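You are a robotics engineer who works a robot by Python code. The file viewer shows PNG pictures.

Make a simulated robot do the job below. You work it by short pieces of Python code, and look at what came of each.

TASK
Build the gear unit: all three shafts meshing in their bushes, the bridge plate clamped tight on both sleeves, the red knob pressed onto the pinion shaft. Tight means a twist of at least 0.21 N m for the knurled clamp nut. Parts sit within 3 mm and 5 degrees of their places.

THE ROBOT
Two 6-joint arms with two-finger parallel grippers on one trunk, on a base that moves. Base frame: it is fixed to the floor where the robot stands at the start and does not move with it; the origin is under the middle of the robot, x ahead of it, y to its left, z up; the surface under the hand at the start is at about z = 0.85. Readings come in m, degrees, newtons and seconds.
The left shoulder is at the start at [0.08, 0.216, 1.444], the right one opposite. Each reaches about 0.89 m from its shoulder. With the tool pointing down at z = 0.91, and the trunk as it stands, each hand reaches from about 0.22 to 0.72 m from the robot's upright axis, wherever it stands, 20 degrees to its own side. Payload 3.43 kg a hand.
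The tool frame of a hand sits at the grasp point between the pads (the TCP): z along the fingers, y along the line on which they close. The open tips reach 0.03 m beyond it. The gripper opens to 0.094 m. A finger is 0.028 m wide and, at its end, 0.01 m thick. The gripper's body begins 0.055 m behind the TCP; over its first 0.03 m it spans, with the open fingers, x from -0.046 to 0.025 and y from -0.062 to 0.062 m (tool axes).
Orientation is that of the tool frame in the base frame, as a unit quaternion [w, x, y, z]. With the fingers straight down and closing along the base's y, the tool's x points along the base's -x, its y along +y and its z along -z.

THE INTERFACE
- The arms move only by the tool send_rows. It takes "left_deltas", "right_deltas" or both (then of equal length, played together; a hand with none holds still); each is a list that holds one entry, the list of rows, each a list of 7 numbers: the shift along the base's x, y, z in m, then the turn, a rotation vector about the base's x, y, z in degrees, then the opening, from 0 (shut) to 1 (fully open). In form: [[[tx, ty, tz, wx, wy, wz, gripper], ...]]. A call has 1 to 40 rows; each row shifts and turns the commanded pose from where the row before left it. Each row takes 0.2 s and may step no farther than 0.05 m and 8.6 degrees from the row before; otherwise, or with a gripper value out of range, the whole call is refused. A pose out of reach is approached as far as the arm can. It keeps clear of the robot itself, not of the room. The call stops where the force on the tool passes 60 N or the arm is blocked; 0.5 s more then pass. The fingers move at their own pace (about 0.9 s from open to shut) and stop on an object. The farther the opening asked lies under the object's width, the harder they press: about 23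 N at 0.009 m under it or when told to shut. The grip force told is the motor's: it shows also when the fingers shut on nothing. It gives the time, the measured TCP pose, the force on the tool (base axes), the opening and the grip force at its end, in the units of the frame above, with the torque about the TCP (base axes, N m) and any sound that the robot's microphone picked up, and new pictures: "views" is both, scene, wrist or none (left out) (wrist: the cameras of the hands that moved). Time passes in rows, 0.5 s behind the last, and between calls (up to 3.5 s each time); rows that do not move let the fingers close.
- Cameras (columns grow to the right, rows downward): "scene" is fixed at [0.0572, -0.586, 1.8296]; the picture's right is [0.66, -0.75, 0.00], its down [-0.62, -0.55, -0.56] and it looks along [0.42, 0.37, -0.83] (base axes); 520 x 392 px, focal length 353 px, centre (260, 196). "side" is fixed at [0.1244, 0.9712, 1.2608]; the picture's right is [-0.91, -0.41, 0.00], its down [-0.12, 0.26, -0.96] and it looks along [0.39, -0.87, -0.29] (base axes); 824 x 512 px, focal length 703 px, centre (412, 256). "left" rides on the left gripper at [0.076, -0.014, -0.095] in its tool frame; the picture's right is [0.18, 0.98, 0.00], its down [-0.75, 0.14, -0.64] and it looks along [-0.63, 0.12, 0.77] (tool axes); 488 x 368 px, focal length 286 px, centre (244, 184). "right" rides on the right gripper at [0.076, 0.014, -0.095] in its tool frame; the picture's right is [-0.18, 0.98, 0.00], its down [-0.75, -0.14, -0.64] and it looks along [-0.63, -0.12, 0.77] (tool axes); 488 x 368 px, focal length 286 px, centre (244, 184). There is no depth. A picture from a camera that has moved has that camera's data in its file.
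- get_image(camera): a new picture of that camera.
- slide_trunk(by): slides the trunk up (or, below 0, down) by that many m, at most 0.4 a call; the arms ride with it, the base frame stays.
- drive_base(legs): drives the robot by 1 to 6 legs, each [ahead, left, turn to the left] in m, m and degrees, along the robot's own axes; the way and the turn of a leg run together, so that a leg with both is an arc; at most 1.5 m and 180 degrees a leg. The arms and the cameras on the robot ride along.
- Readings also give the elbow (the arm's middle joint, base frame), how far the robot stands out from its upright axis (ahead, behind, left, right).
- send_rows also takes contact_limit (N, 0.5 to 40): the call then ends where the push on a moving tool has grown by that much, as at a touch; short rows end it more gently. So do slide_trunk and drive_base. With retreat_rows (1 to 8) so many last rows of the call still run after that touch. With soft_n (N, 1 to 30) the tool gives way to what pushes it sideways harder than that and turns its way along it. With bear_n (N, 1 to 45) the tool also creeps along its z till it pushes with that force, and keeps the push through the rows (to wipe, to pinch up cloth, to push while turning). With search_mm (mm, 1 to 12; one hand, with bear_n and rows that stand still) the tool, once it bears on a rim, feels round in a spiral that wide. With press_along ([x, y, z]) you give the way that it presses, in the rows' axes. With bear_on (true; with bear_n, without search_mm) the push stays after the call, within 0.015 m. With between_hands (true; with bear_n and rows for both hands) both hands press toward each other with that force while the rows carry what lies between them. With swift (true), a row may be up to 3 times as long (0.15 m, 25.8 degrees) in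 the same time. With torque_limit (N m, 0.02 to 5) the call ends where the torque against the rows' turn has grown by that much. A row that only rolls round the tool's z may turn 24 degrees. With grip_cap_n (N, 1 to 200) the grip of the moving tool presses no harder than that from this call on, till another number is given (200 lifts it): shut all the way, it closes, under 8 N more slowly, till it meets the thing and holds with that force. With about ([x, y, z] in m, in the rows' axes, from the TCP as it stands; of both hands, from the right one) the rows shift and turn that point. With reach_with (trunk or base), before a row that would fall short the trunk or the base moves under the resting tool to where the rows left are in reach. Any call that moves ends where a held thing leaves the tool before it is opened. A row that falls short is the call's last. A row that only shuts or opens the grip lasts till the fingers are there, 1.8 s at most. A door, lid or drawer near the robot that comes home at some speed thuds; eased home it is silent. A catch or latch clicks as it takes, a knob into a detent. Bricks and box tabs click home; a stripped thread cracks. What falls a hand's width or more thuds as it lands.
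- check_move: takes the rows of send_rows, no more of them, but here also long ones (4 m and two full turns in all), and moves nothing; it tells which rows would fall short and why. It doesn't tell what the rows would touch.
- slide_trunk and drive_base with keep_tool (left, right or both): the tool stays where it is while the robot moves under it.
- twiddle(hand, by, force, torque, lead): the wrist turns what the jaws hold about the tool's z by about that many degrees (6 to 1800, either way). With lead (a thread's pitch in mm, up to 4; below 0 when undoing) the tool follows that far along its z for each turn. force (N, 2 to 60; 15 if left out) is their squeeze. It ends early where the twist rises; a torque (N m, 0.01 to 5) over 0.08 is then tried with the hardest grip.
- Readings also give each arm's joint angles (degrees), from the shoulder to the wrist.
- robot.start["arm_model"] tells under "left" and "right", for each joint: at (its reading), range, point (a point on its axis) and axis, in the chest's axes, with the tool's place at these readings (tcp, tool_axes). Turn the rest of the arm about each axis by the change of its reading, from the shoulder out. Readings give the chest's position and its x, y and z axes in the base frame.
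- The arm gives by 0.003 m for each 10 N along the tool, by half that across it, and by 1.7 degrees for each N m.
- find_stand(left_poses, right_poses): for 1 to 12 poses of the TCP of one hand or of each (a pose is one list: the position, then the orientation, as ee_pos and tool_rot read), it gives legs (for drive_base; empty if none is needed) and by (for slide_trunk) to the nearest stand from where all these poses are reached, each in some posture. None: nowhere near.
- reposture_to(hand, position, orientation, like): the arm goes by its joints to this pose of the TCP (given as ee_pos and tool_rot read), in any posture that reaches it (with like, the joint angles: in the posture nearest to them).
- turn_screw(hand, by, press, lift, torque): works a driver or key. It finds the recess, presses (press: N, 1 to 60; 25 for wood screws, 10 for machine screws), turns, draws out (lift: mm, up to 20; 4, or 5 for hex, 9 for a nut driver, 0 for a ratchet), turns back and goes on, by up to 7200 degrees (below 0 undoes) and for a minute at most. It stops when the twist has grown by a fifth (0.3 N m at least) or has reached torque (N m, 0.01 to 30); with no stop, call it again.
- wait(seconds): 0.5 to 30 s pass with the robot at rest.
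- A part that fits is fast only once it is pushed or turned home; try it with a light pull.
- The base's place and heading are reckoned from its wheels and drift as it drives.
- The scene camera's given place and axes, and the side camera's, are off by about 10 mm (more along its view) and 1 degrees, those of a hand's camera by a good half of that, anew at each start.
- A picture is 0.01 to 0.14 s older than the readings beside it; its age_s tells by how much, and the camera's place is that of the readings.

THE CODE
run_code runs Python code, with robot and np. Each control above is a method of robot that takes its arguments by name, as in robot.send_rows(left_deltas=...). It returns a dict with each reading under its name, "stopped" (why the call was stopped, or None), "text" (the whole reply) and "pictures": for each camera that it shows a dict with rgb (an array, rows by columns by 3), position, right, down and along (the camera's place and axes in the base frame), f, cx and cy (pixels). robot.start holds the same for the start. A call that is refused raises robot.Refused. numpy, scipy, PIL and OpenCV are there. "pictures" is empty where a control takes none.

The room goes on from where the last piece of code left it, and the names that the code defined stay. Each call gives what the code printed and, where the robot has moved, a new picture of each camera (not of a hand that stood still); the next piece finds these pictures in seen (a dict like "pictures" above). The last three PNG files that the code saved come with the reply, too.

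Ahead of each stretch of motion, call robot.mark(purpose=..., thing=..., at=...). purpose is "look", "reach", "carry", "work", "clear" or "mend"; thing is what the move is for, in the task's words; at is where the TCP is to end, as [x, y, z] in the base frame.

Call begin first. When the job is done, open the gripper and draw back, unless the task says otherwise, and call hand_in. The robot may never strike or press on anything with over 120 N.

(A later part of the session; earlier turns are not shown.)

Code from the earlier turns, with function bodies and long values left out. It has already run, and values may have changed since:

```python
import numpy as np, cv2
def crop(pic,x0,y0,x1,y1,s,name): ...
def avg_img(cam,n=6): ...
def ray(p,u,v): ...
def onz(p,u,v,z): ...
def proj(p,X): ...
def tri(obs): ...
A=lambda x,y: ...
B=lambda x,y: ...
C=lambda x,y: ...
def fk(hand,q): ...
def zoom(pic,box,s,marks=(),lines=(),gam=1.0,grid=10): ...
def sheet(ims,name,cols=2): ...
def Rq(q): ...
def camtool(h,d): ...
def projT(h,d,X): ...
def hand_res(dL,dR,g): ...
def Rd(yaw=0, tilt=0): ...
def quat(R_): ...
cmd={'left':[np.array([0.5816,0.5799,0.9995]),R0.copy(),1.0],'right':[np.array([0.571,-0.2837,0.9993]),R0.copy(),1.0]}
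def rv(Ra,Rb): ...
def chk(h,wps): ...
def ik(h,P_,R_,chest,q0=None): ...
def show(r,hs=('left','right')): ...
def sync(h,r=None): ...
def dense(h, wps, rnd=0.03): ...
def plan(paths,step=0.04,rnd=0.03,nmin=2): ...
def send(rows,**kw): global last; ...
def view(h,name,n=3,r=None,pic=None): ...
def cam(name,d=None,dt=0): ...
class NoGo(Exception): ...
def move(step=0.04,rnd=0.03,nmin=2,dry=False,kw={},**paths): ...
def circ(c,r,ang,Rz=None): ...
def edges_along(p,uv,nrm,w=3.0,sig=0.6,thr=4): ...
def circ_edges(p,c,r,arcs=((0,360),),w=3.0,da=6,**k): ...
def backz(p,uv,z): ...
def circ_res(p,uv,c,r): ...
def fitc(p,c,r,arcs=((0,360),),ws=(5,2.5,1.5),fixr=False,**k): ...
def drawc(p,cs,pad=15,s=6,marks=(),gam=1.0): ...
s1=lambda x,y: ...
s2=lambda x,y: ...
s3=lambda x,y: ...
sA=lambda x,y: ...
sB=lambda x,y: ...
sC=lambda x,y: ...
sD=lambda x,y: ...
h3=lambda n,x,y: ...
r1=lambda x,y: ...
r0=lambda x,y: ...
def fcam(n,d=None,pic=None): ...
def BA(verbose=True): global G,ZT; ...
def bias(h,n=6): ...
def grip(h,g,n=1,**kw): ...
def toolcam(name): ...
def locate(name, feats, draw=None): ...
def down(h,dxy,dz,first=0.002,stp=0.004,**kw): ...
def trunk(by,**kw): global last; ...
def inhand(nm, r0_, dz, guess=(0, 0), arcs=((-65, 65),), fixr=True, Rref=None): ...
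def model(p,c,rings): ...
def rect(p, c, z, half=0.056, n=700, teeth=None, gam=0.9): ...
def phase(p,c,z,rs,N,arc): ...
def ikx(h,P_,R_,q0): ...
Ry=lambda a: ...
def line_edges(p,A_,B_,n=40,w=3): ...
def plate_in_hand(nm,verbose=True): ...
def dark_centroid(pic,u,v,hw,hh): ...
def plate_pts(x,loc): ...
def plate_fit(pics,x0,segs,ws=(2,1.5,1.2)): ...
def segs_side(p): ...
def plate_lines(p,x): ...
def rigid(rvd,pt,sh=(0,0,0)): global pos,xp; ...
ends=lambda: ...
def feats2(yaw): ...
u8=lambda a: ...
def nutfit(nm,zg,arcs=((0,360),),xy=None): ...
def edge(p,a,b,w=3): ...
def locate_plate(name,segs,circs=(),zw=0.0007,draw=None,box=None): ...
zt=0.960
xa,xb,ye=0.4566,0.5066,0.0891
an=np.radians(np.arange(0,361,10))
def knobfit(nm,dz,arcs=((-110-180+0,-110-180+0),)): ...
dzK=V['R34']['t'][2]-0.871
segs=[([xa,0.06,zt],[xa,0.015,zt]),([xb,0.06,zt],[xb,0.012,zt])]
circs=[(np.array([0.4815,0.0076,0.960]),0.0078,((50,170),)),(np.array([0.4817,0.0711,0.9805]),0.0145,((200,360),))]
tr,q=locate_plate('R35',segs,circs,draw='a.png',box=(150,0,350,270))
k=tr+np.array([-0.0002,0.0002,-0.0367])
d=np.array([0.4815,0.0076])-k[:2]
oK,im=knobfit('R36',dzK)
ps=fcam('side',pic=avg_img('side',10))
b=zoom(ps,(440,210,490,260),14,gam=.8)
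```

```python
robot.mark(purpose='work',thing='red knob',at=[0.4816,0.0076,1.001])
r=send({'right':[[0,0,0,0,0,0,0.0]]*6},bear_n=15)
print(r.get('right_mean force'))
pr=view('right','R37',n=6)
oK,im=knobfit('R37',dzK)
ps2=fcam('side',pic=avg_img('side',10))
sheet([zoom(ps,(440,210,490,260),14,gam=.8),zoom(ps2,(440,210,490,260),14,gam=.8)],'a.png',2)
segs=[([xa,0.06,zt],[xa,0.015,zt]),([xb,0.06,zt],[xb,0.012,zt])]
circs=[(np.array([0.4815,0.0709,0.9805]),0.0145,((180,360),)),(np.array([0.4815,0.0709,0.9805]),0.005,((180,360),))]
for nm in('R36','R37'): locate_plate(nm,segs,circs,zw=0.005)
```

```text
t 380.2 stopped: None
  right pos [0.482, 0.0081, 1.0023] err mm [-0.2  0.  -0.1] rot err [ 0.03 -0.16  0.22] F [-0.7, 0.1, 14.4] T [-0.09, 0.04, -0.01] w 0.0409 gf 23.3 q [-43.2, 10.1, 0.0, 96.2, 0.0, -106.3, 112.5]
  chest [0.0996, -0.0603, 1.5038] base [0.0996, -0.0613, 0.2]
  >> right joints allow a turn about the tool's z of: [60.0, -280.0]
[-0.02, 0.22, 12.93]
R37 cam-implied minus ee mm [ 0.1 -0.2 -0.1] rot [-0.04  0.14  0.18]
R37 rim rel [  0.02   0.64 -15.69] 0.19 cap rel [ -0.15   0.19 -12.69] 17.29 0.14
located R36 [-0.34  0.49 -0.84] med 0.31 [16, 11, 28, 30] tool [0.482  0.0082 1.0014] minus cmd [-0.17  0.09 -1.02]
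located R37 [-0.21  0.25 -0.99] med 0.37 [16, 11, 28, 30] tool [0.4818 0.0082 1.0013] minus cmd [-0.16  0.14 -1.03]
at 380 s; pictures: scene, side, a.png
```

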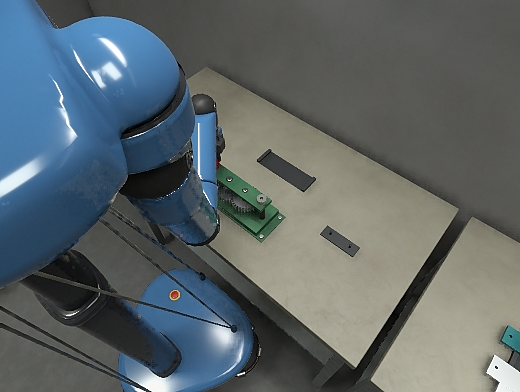

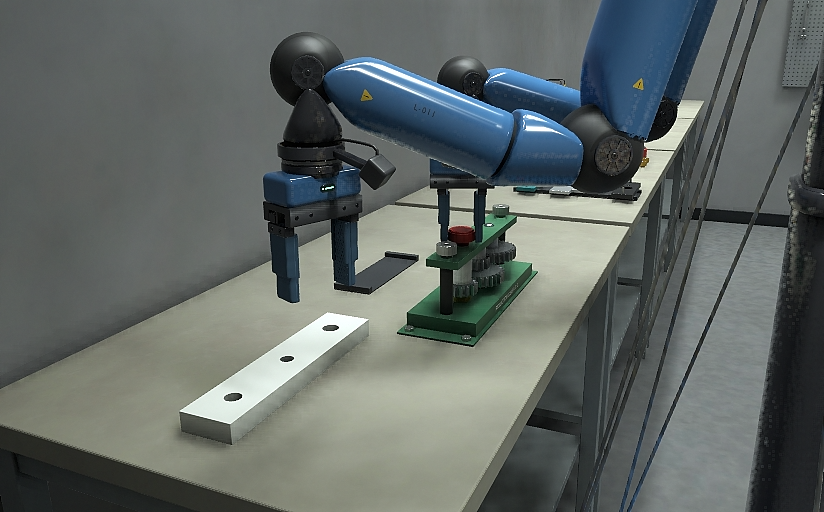

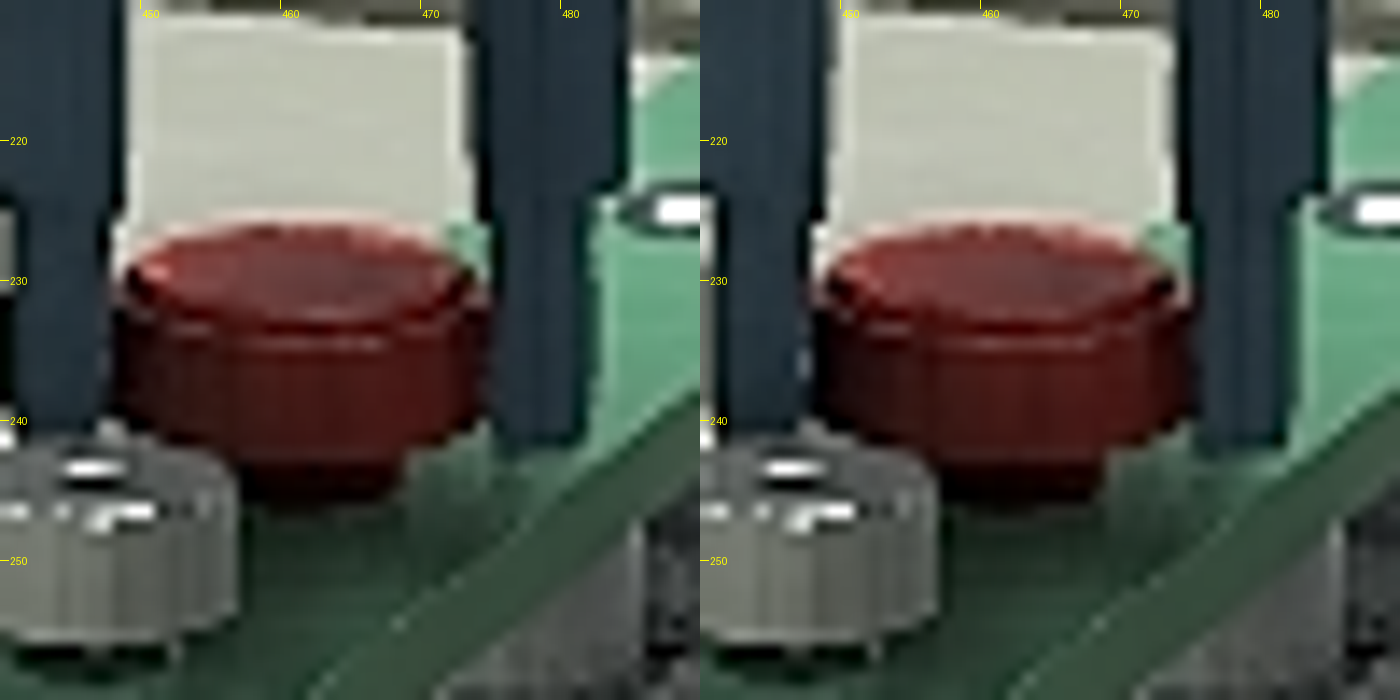

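```python
r=robot.wait(seconds=0.5);last=r;print(r['right_mean force'],r['right_ee_pos'])
```

```text
[0.27, -0.16, 14.73] [0.482, 0.0081, 1.0023]
at 381 s; pictures: scene, side
```

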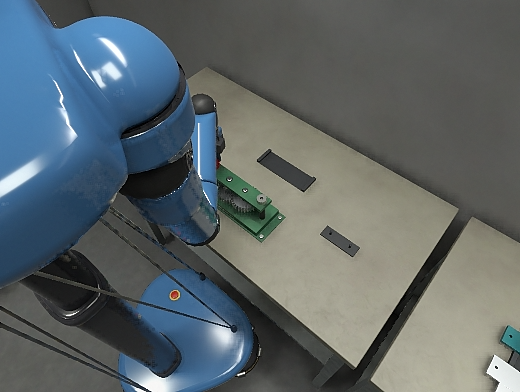

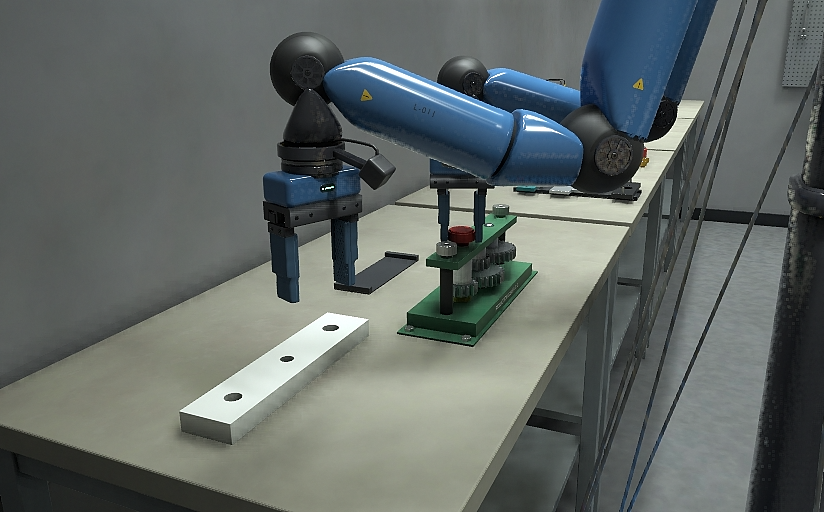

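```python
robot.mark(purpose='work',thing='red knob',at=[0.4816,0.0076,1.004])
r=send({'right':[[0,0,0.001,0,0,0,0.0]]*2});print(r.get('right_mean force'))
```

```text
t 381.2 stopped: None
  right pos [0.4823, 0.008, 1.0023] err mm [ 0.3 -0.1 -2. ] rot err [ 0.09 -0.07  0.22] F [-0.7, 0.8, 12.9] T [0.01, 0.05, -0.01] w 0.0409 gf 22.7 q [-43.1, 10.0, 0.0, 96.3, 0.2, -106.3, 112.4]
  chest [0.0998, -0.0587, 1.5052] base [0.0996, -0.0612, 0.2]
  >> right joints allow a turn about the tool's z of: [60.0, -280.0]
None
at 381 s; pictures: scene, side
```

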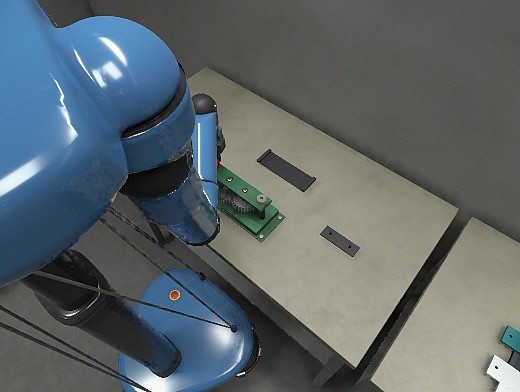

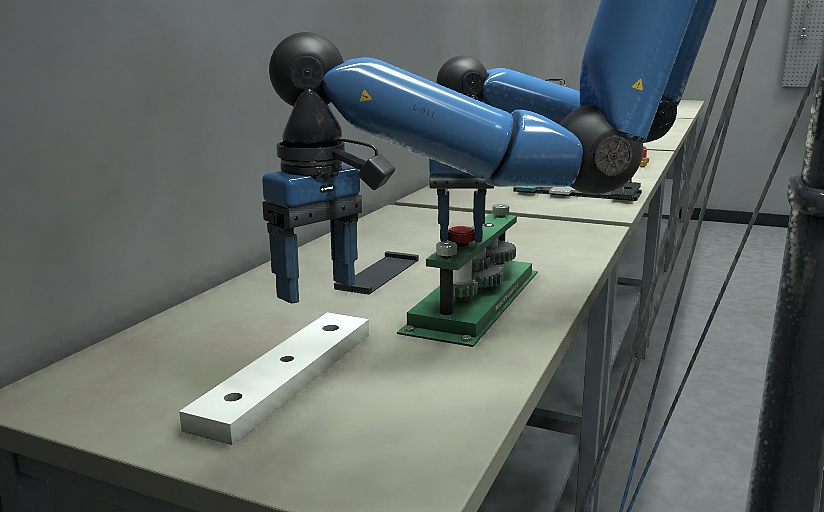

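```python
r=send({'right':[[0,0,0.0015,0,0,0,0.0]]*3+[[0,0,0,0,0,0,0.0]]*2});print(r.get('right_mean force'))
```

```text
t 382.3 stopped: None
  right pos [0.482, 0.0078, 1.0024] err mm [ 0.  -0.3 -6.4] rot err [ 0.09 -0.07  0.22] F [1.3, 1.3, 0.2] T [0.1, -0.12, 0.06] w 0.0409 gf 23.0 q [-43.2, 9.8, 0.0, 96.6, 0.1, -106.3, 112.5]
  chest [0.1011, -0.0596, 1.5034] base [0.0996, -0.0613, 0.2]
  >> right joints allow a turn about the tool's z of: [60.0, -280.0]
[0.79, 1.7, 0.5]
at 382 s; pictures: scene, side
```

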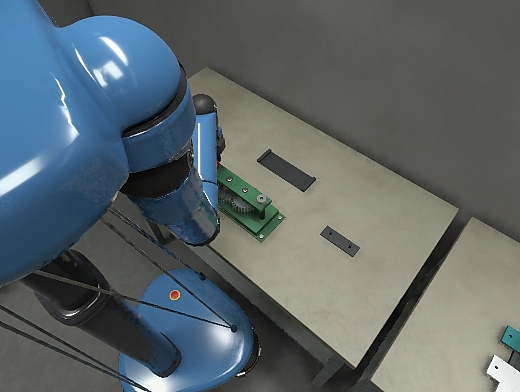

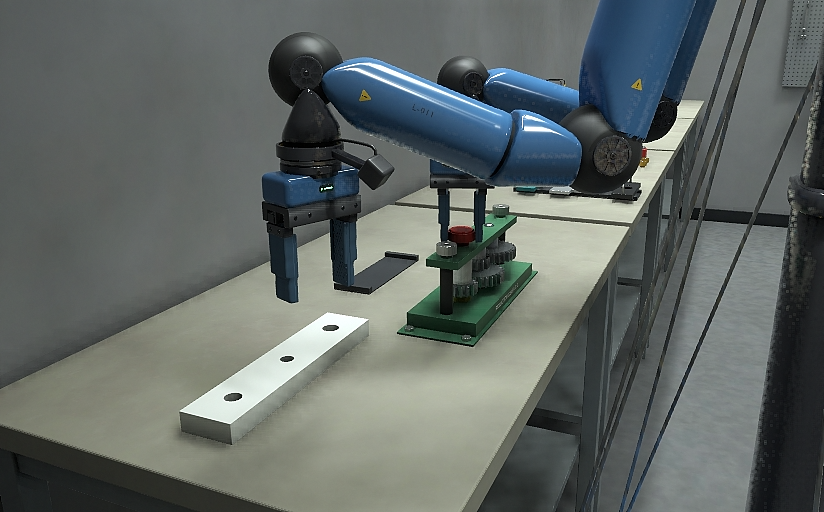

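```python
sync('right')
ps3=fcam('side',pic=avg_img('side',10))
r=send({'right':[[0,0,0.0007,0,0,0,0.0]]*5+[[0,0,0,0,0,0,0.0]]*2},contact_limit=4);print(r.get('right_mean force'))
ps4=fcam('side',pic=avg_img('side',10))
sheet([zoom(ps3,(435,215,505,310),9,gam=.8),zoom(ps4,(435,215,505,310),9,gam=.8)],'a.png',2)
```

```text
t 383.8 stopped: stopped in row 5 (right hand): the force on the tool changed by as much as was asked; the commanded pose now lies on the row's line, as far along as the tool got
  right pos [0.4822, 0.008, 1.0024] err mm [ 0.2  0.2 -3.5] rot err [-0.03  0.16  0.22] F [0.6, 0.1, 0.4] T [-0.03, 0.0, 0.03] w 0.0409 gf 23.0 q [-43.2, 10.1, 0.0, 96.3, 0.0, -106.5, 112.5]
  chest [0.1006, -0.06, 1.5035] base [0.0995, -0.0613, 0.2]
  >> right joints allow a turn about the tool's z of: [60.0, -280.0] | stopped in row 5 (right hand): the force on the tool changed by as much as was asked; the commanded pose now lies on the row's line, as far along as the tool got
None
at 384 s; pictures: scene, side, a.png
```

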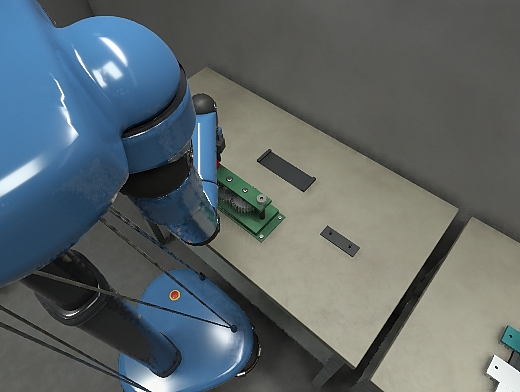

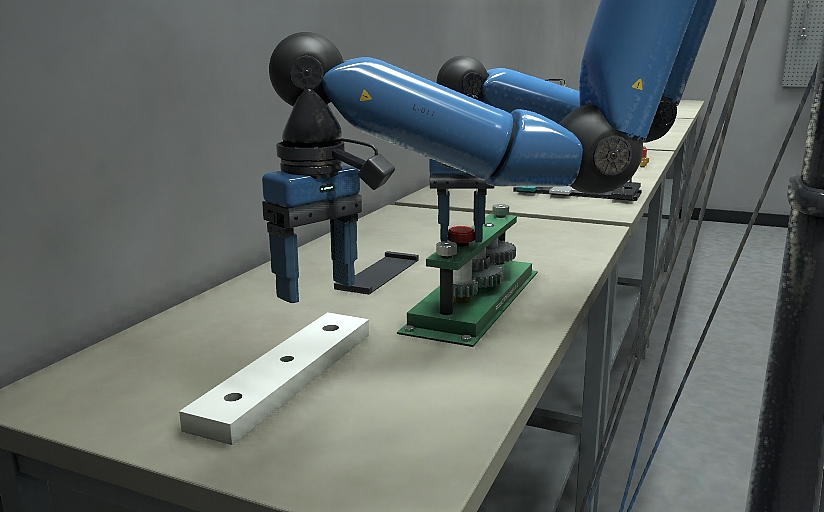

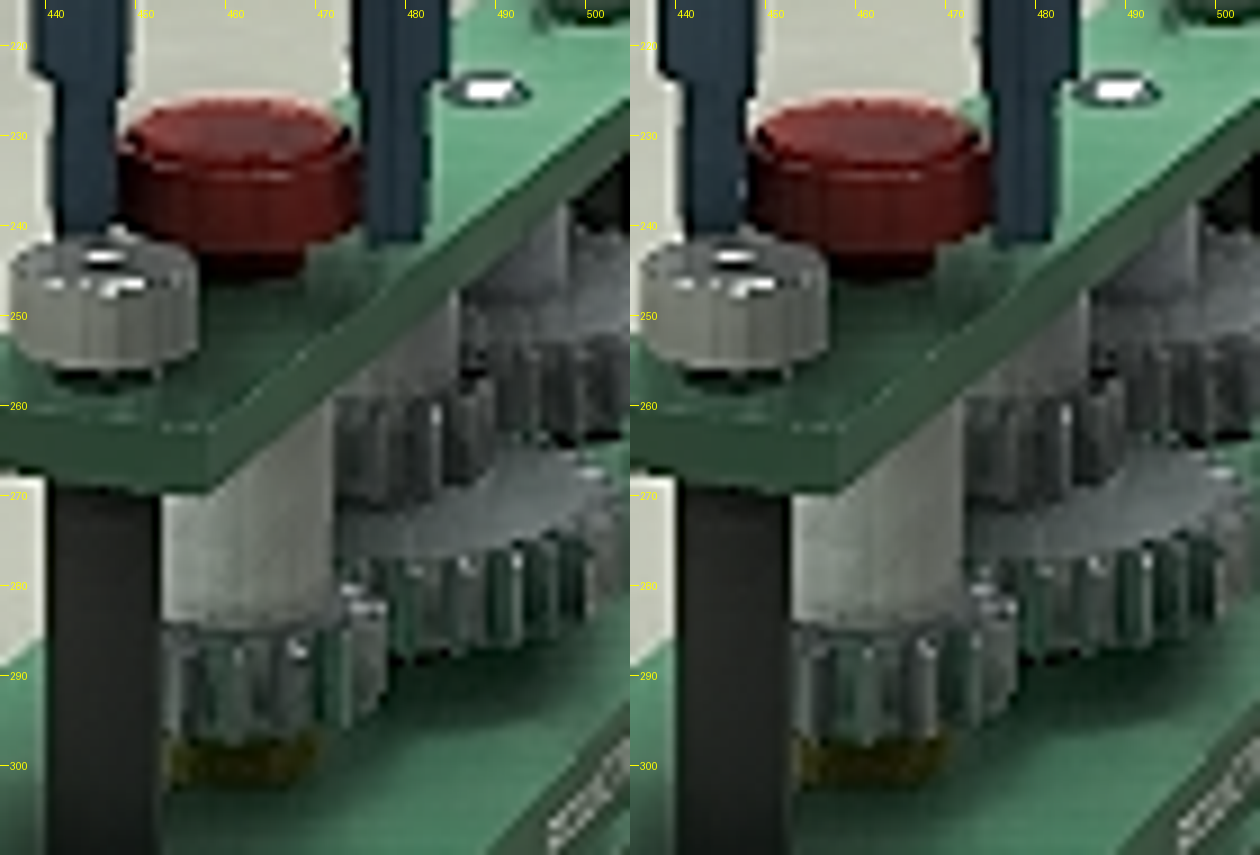

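```python
robot.mark(purpose='clear',thing='red knob',at=[0.53,-0.38,1.033])
r=grip('right',0.66)
r=move(step=0.04,rnd=0.012,right=[(cmd['right'][0]+[0,0,0.034],None,0.66),(np.array([0.50,-0.06,1.036]),None,0.7),(np.array([0.53,-0.38,1.033]),None,0.8)])
ps=fcam('side',pic=avg_img('side',12));sc=fcam('scene',pic=avg_img('scene',12))
zoom(ps,(390,190,550,355),6,gam=.8).save('a.png')
zoom(sc,(170,130,300,255),7,gam=.8).save('b.png')
```

```text
t 384.5 stopped: None
  right pos [0.483, 0.0073, 1.0017] err mm [ 0.8 -0.7 -0.7] rot err [-0.03  0.16  0.22] F [0.3, 0.1, 0.5] T [-0.04, -0.01, -0.02] w 0.0618 gf 0.1 q [-43.1, 10.1, 0.0, 96.2, 0.0, -106.5, 112.3]
  chest [0.101, -0.0599, 1.5034] base [0.0996, -0.0613, 0.2]
  >> right joints allow a turn about the tool's z of: [60.0, -280.0]
t 387.9 stopped: None
  right pos [0.5286, -0.3815, 1.0349] err mm [-1.4 -1.5  1.9] rot err [-0.12  0.22  0.32] F [0.3, 0.7, 1.0] T [-0.01, -0.01, 0.02] w 0.075 gf 0.1 q [16.5, 3.6, 0.0, 110.6, -0.3, -114.2, 52.5]
  chest [0.1008, -0.06, 1.5034] base [0.0996, -0.0612, 0.2]
  >> right joints allow a turn about the tool's z of: [120.0, -220.0]
at 388 s; pictures: scene, right, side, a.png, b.png
```

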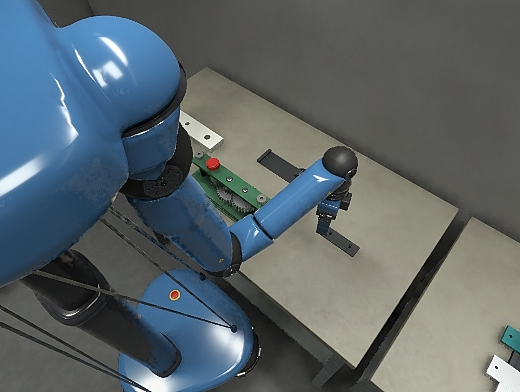

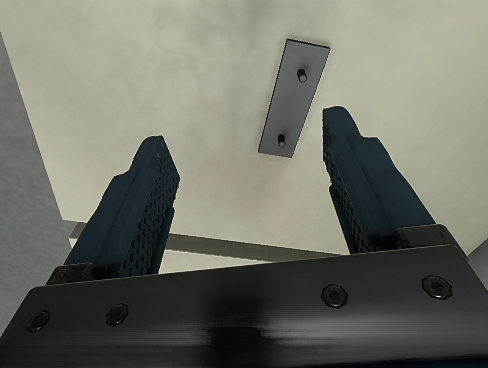

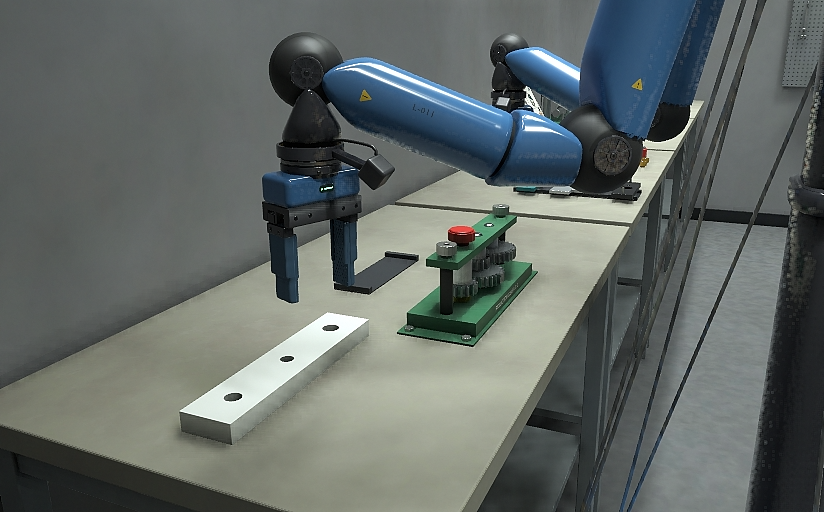

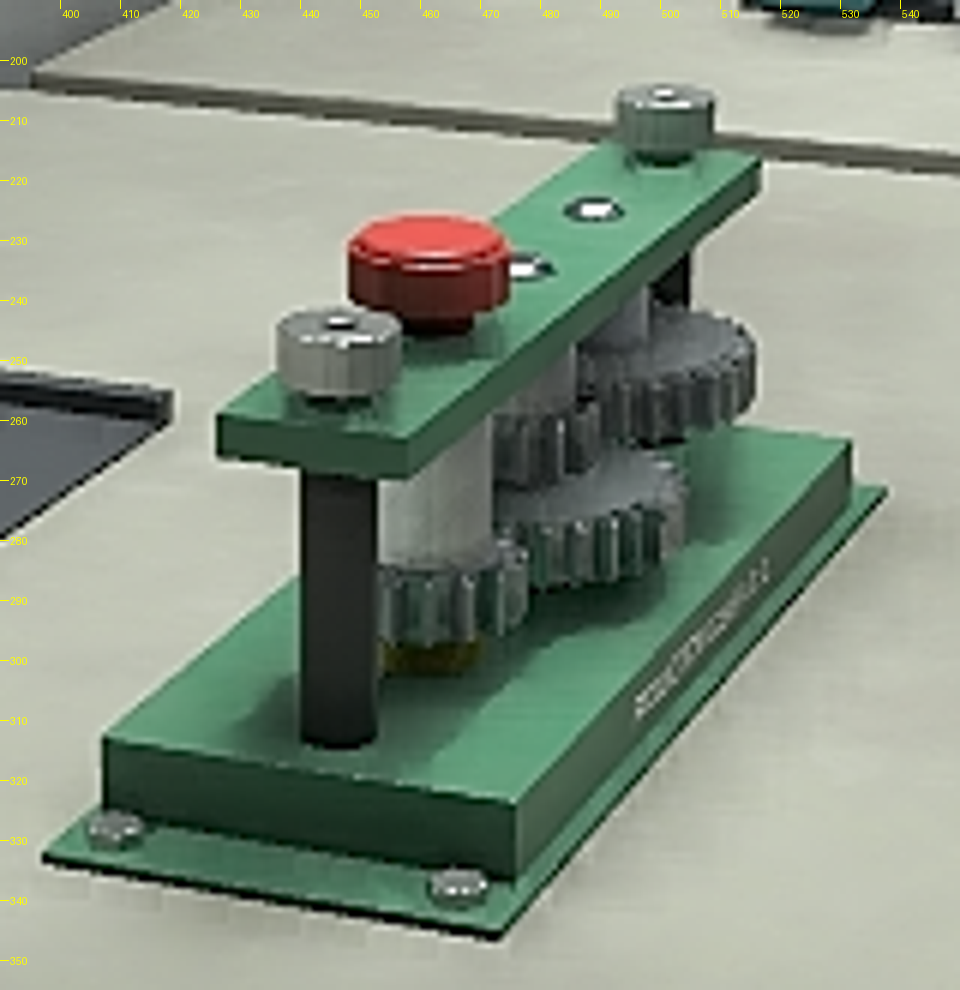

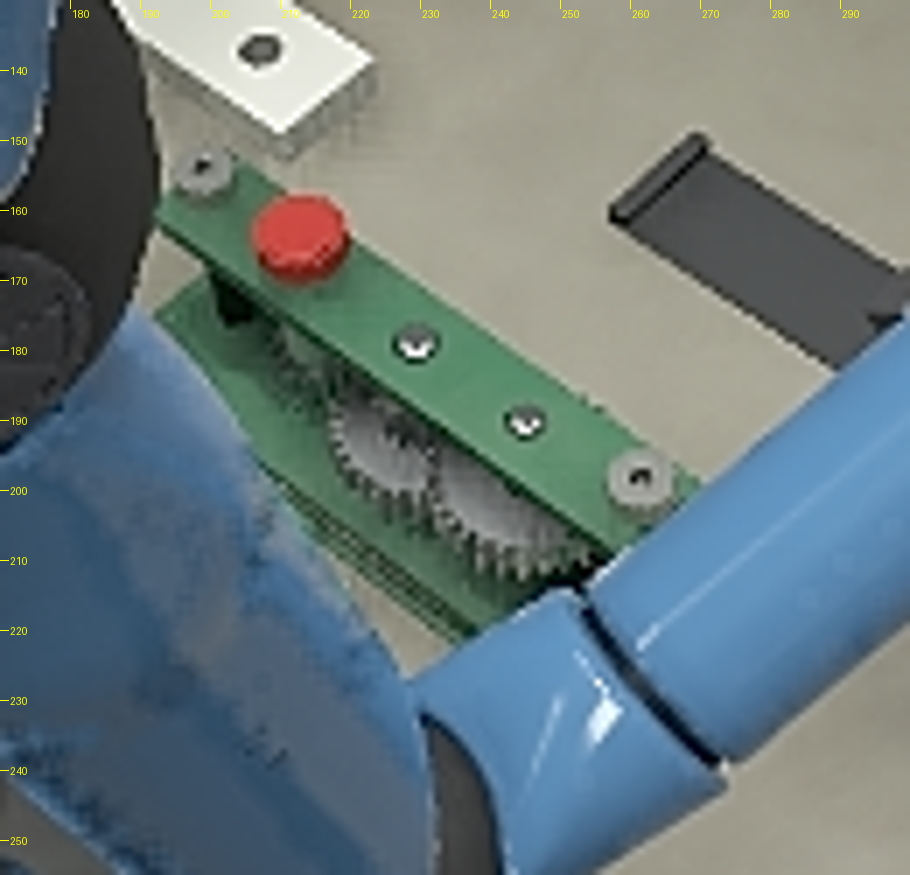

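```python
L=[proj(ps,circ(np.array([0.4817,y,0.9805]),0.0147,an)) for y in (0.0711,-0.1933)]+[proj(ps,circ(np.array([0.4815,0.0076,0.9886]),0.0173,an)),proj(ps,np.array([[xa,0.089,zt],[xa,-0.211,zt],[xb,-0.211,zt],[xb,0.089,zt],[xa,0.089,zt]]))]
zoom(ps,(418,195,525,275),10,gam=.8,lines=L).save('a.png')
s0=robot.start['pictures']['side']['rgb'].astype(float)
sheet([u8(s0),u8(ps['rgb'])],'b.png',2)
```

```text
at 388 s; pictures: a.png, b.png
```

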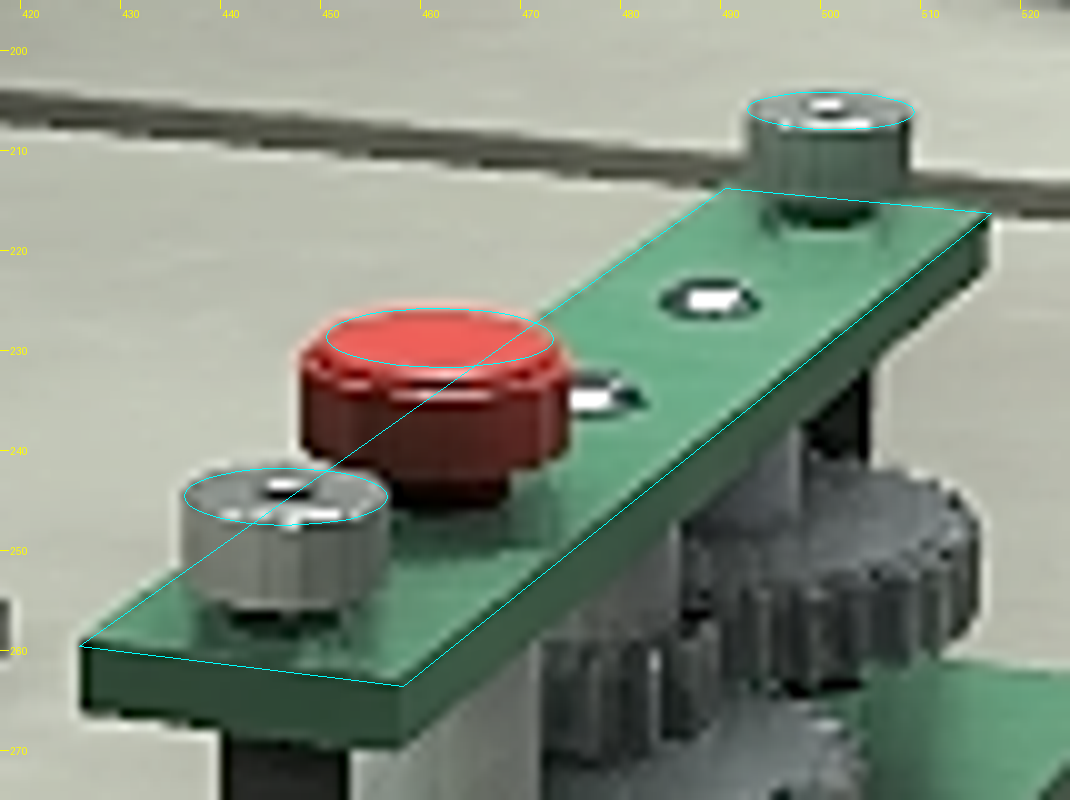

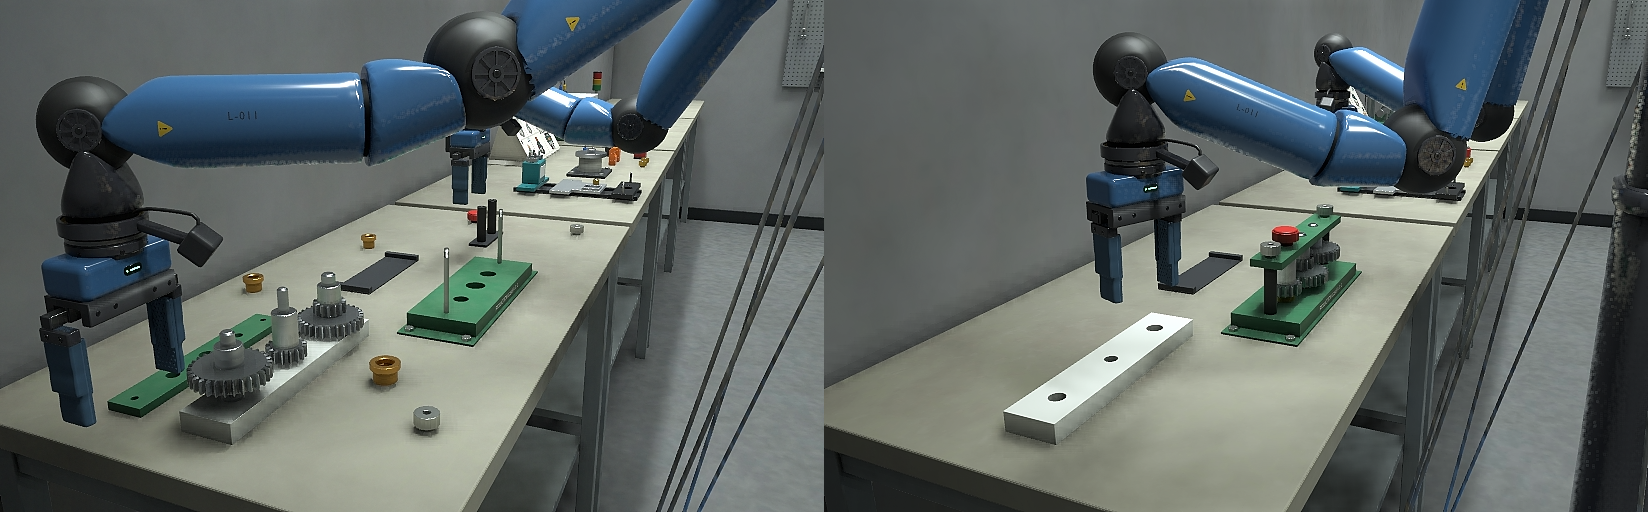

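Request:
hand_in()

```text
Handed in.
```

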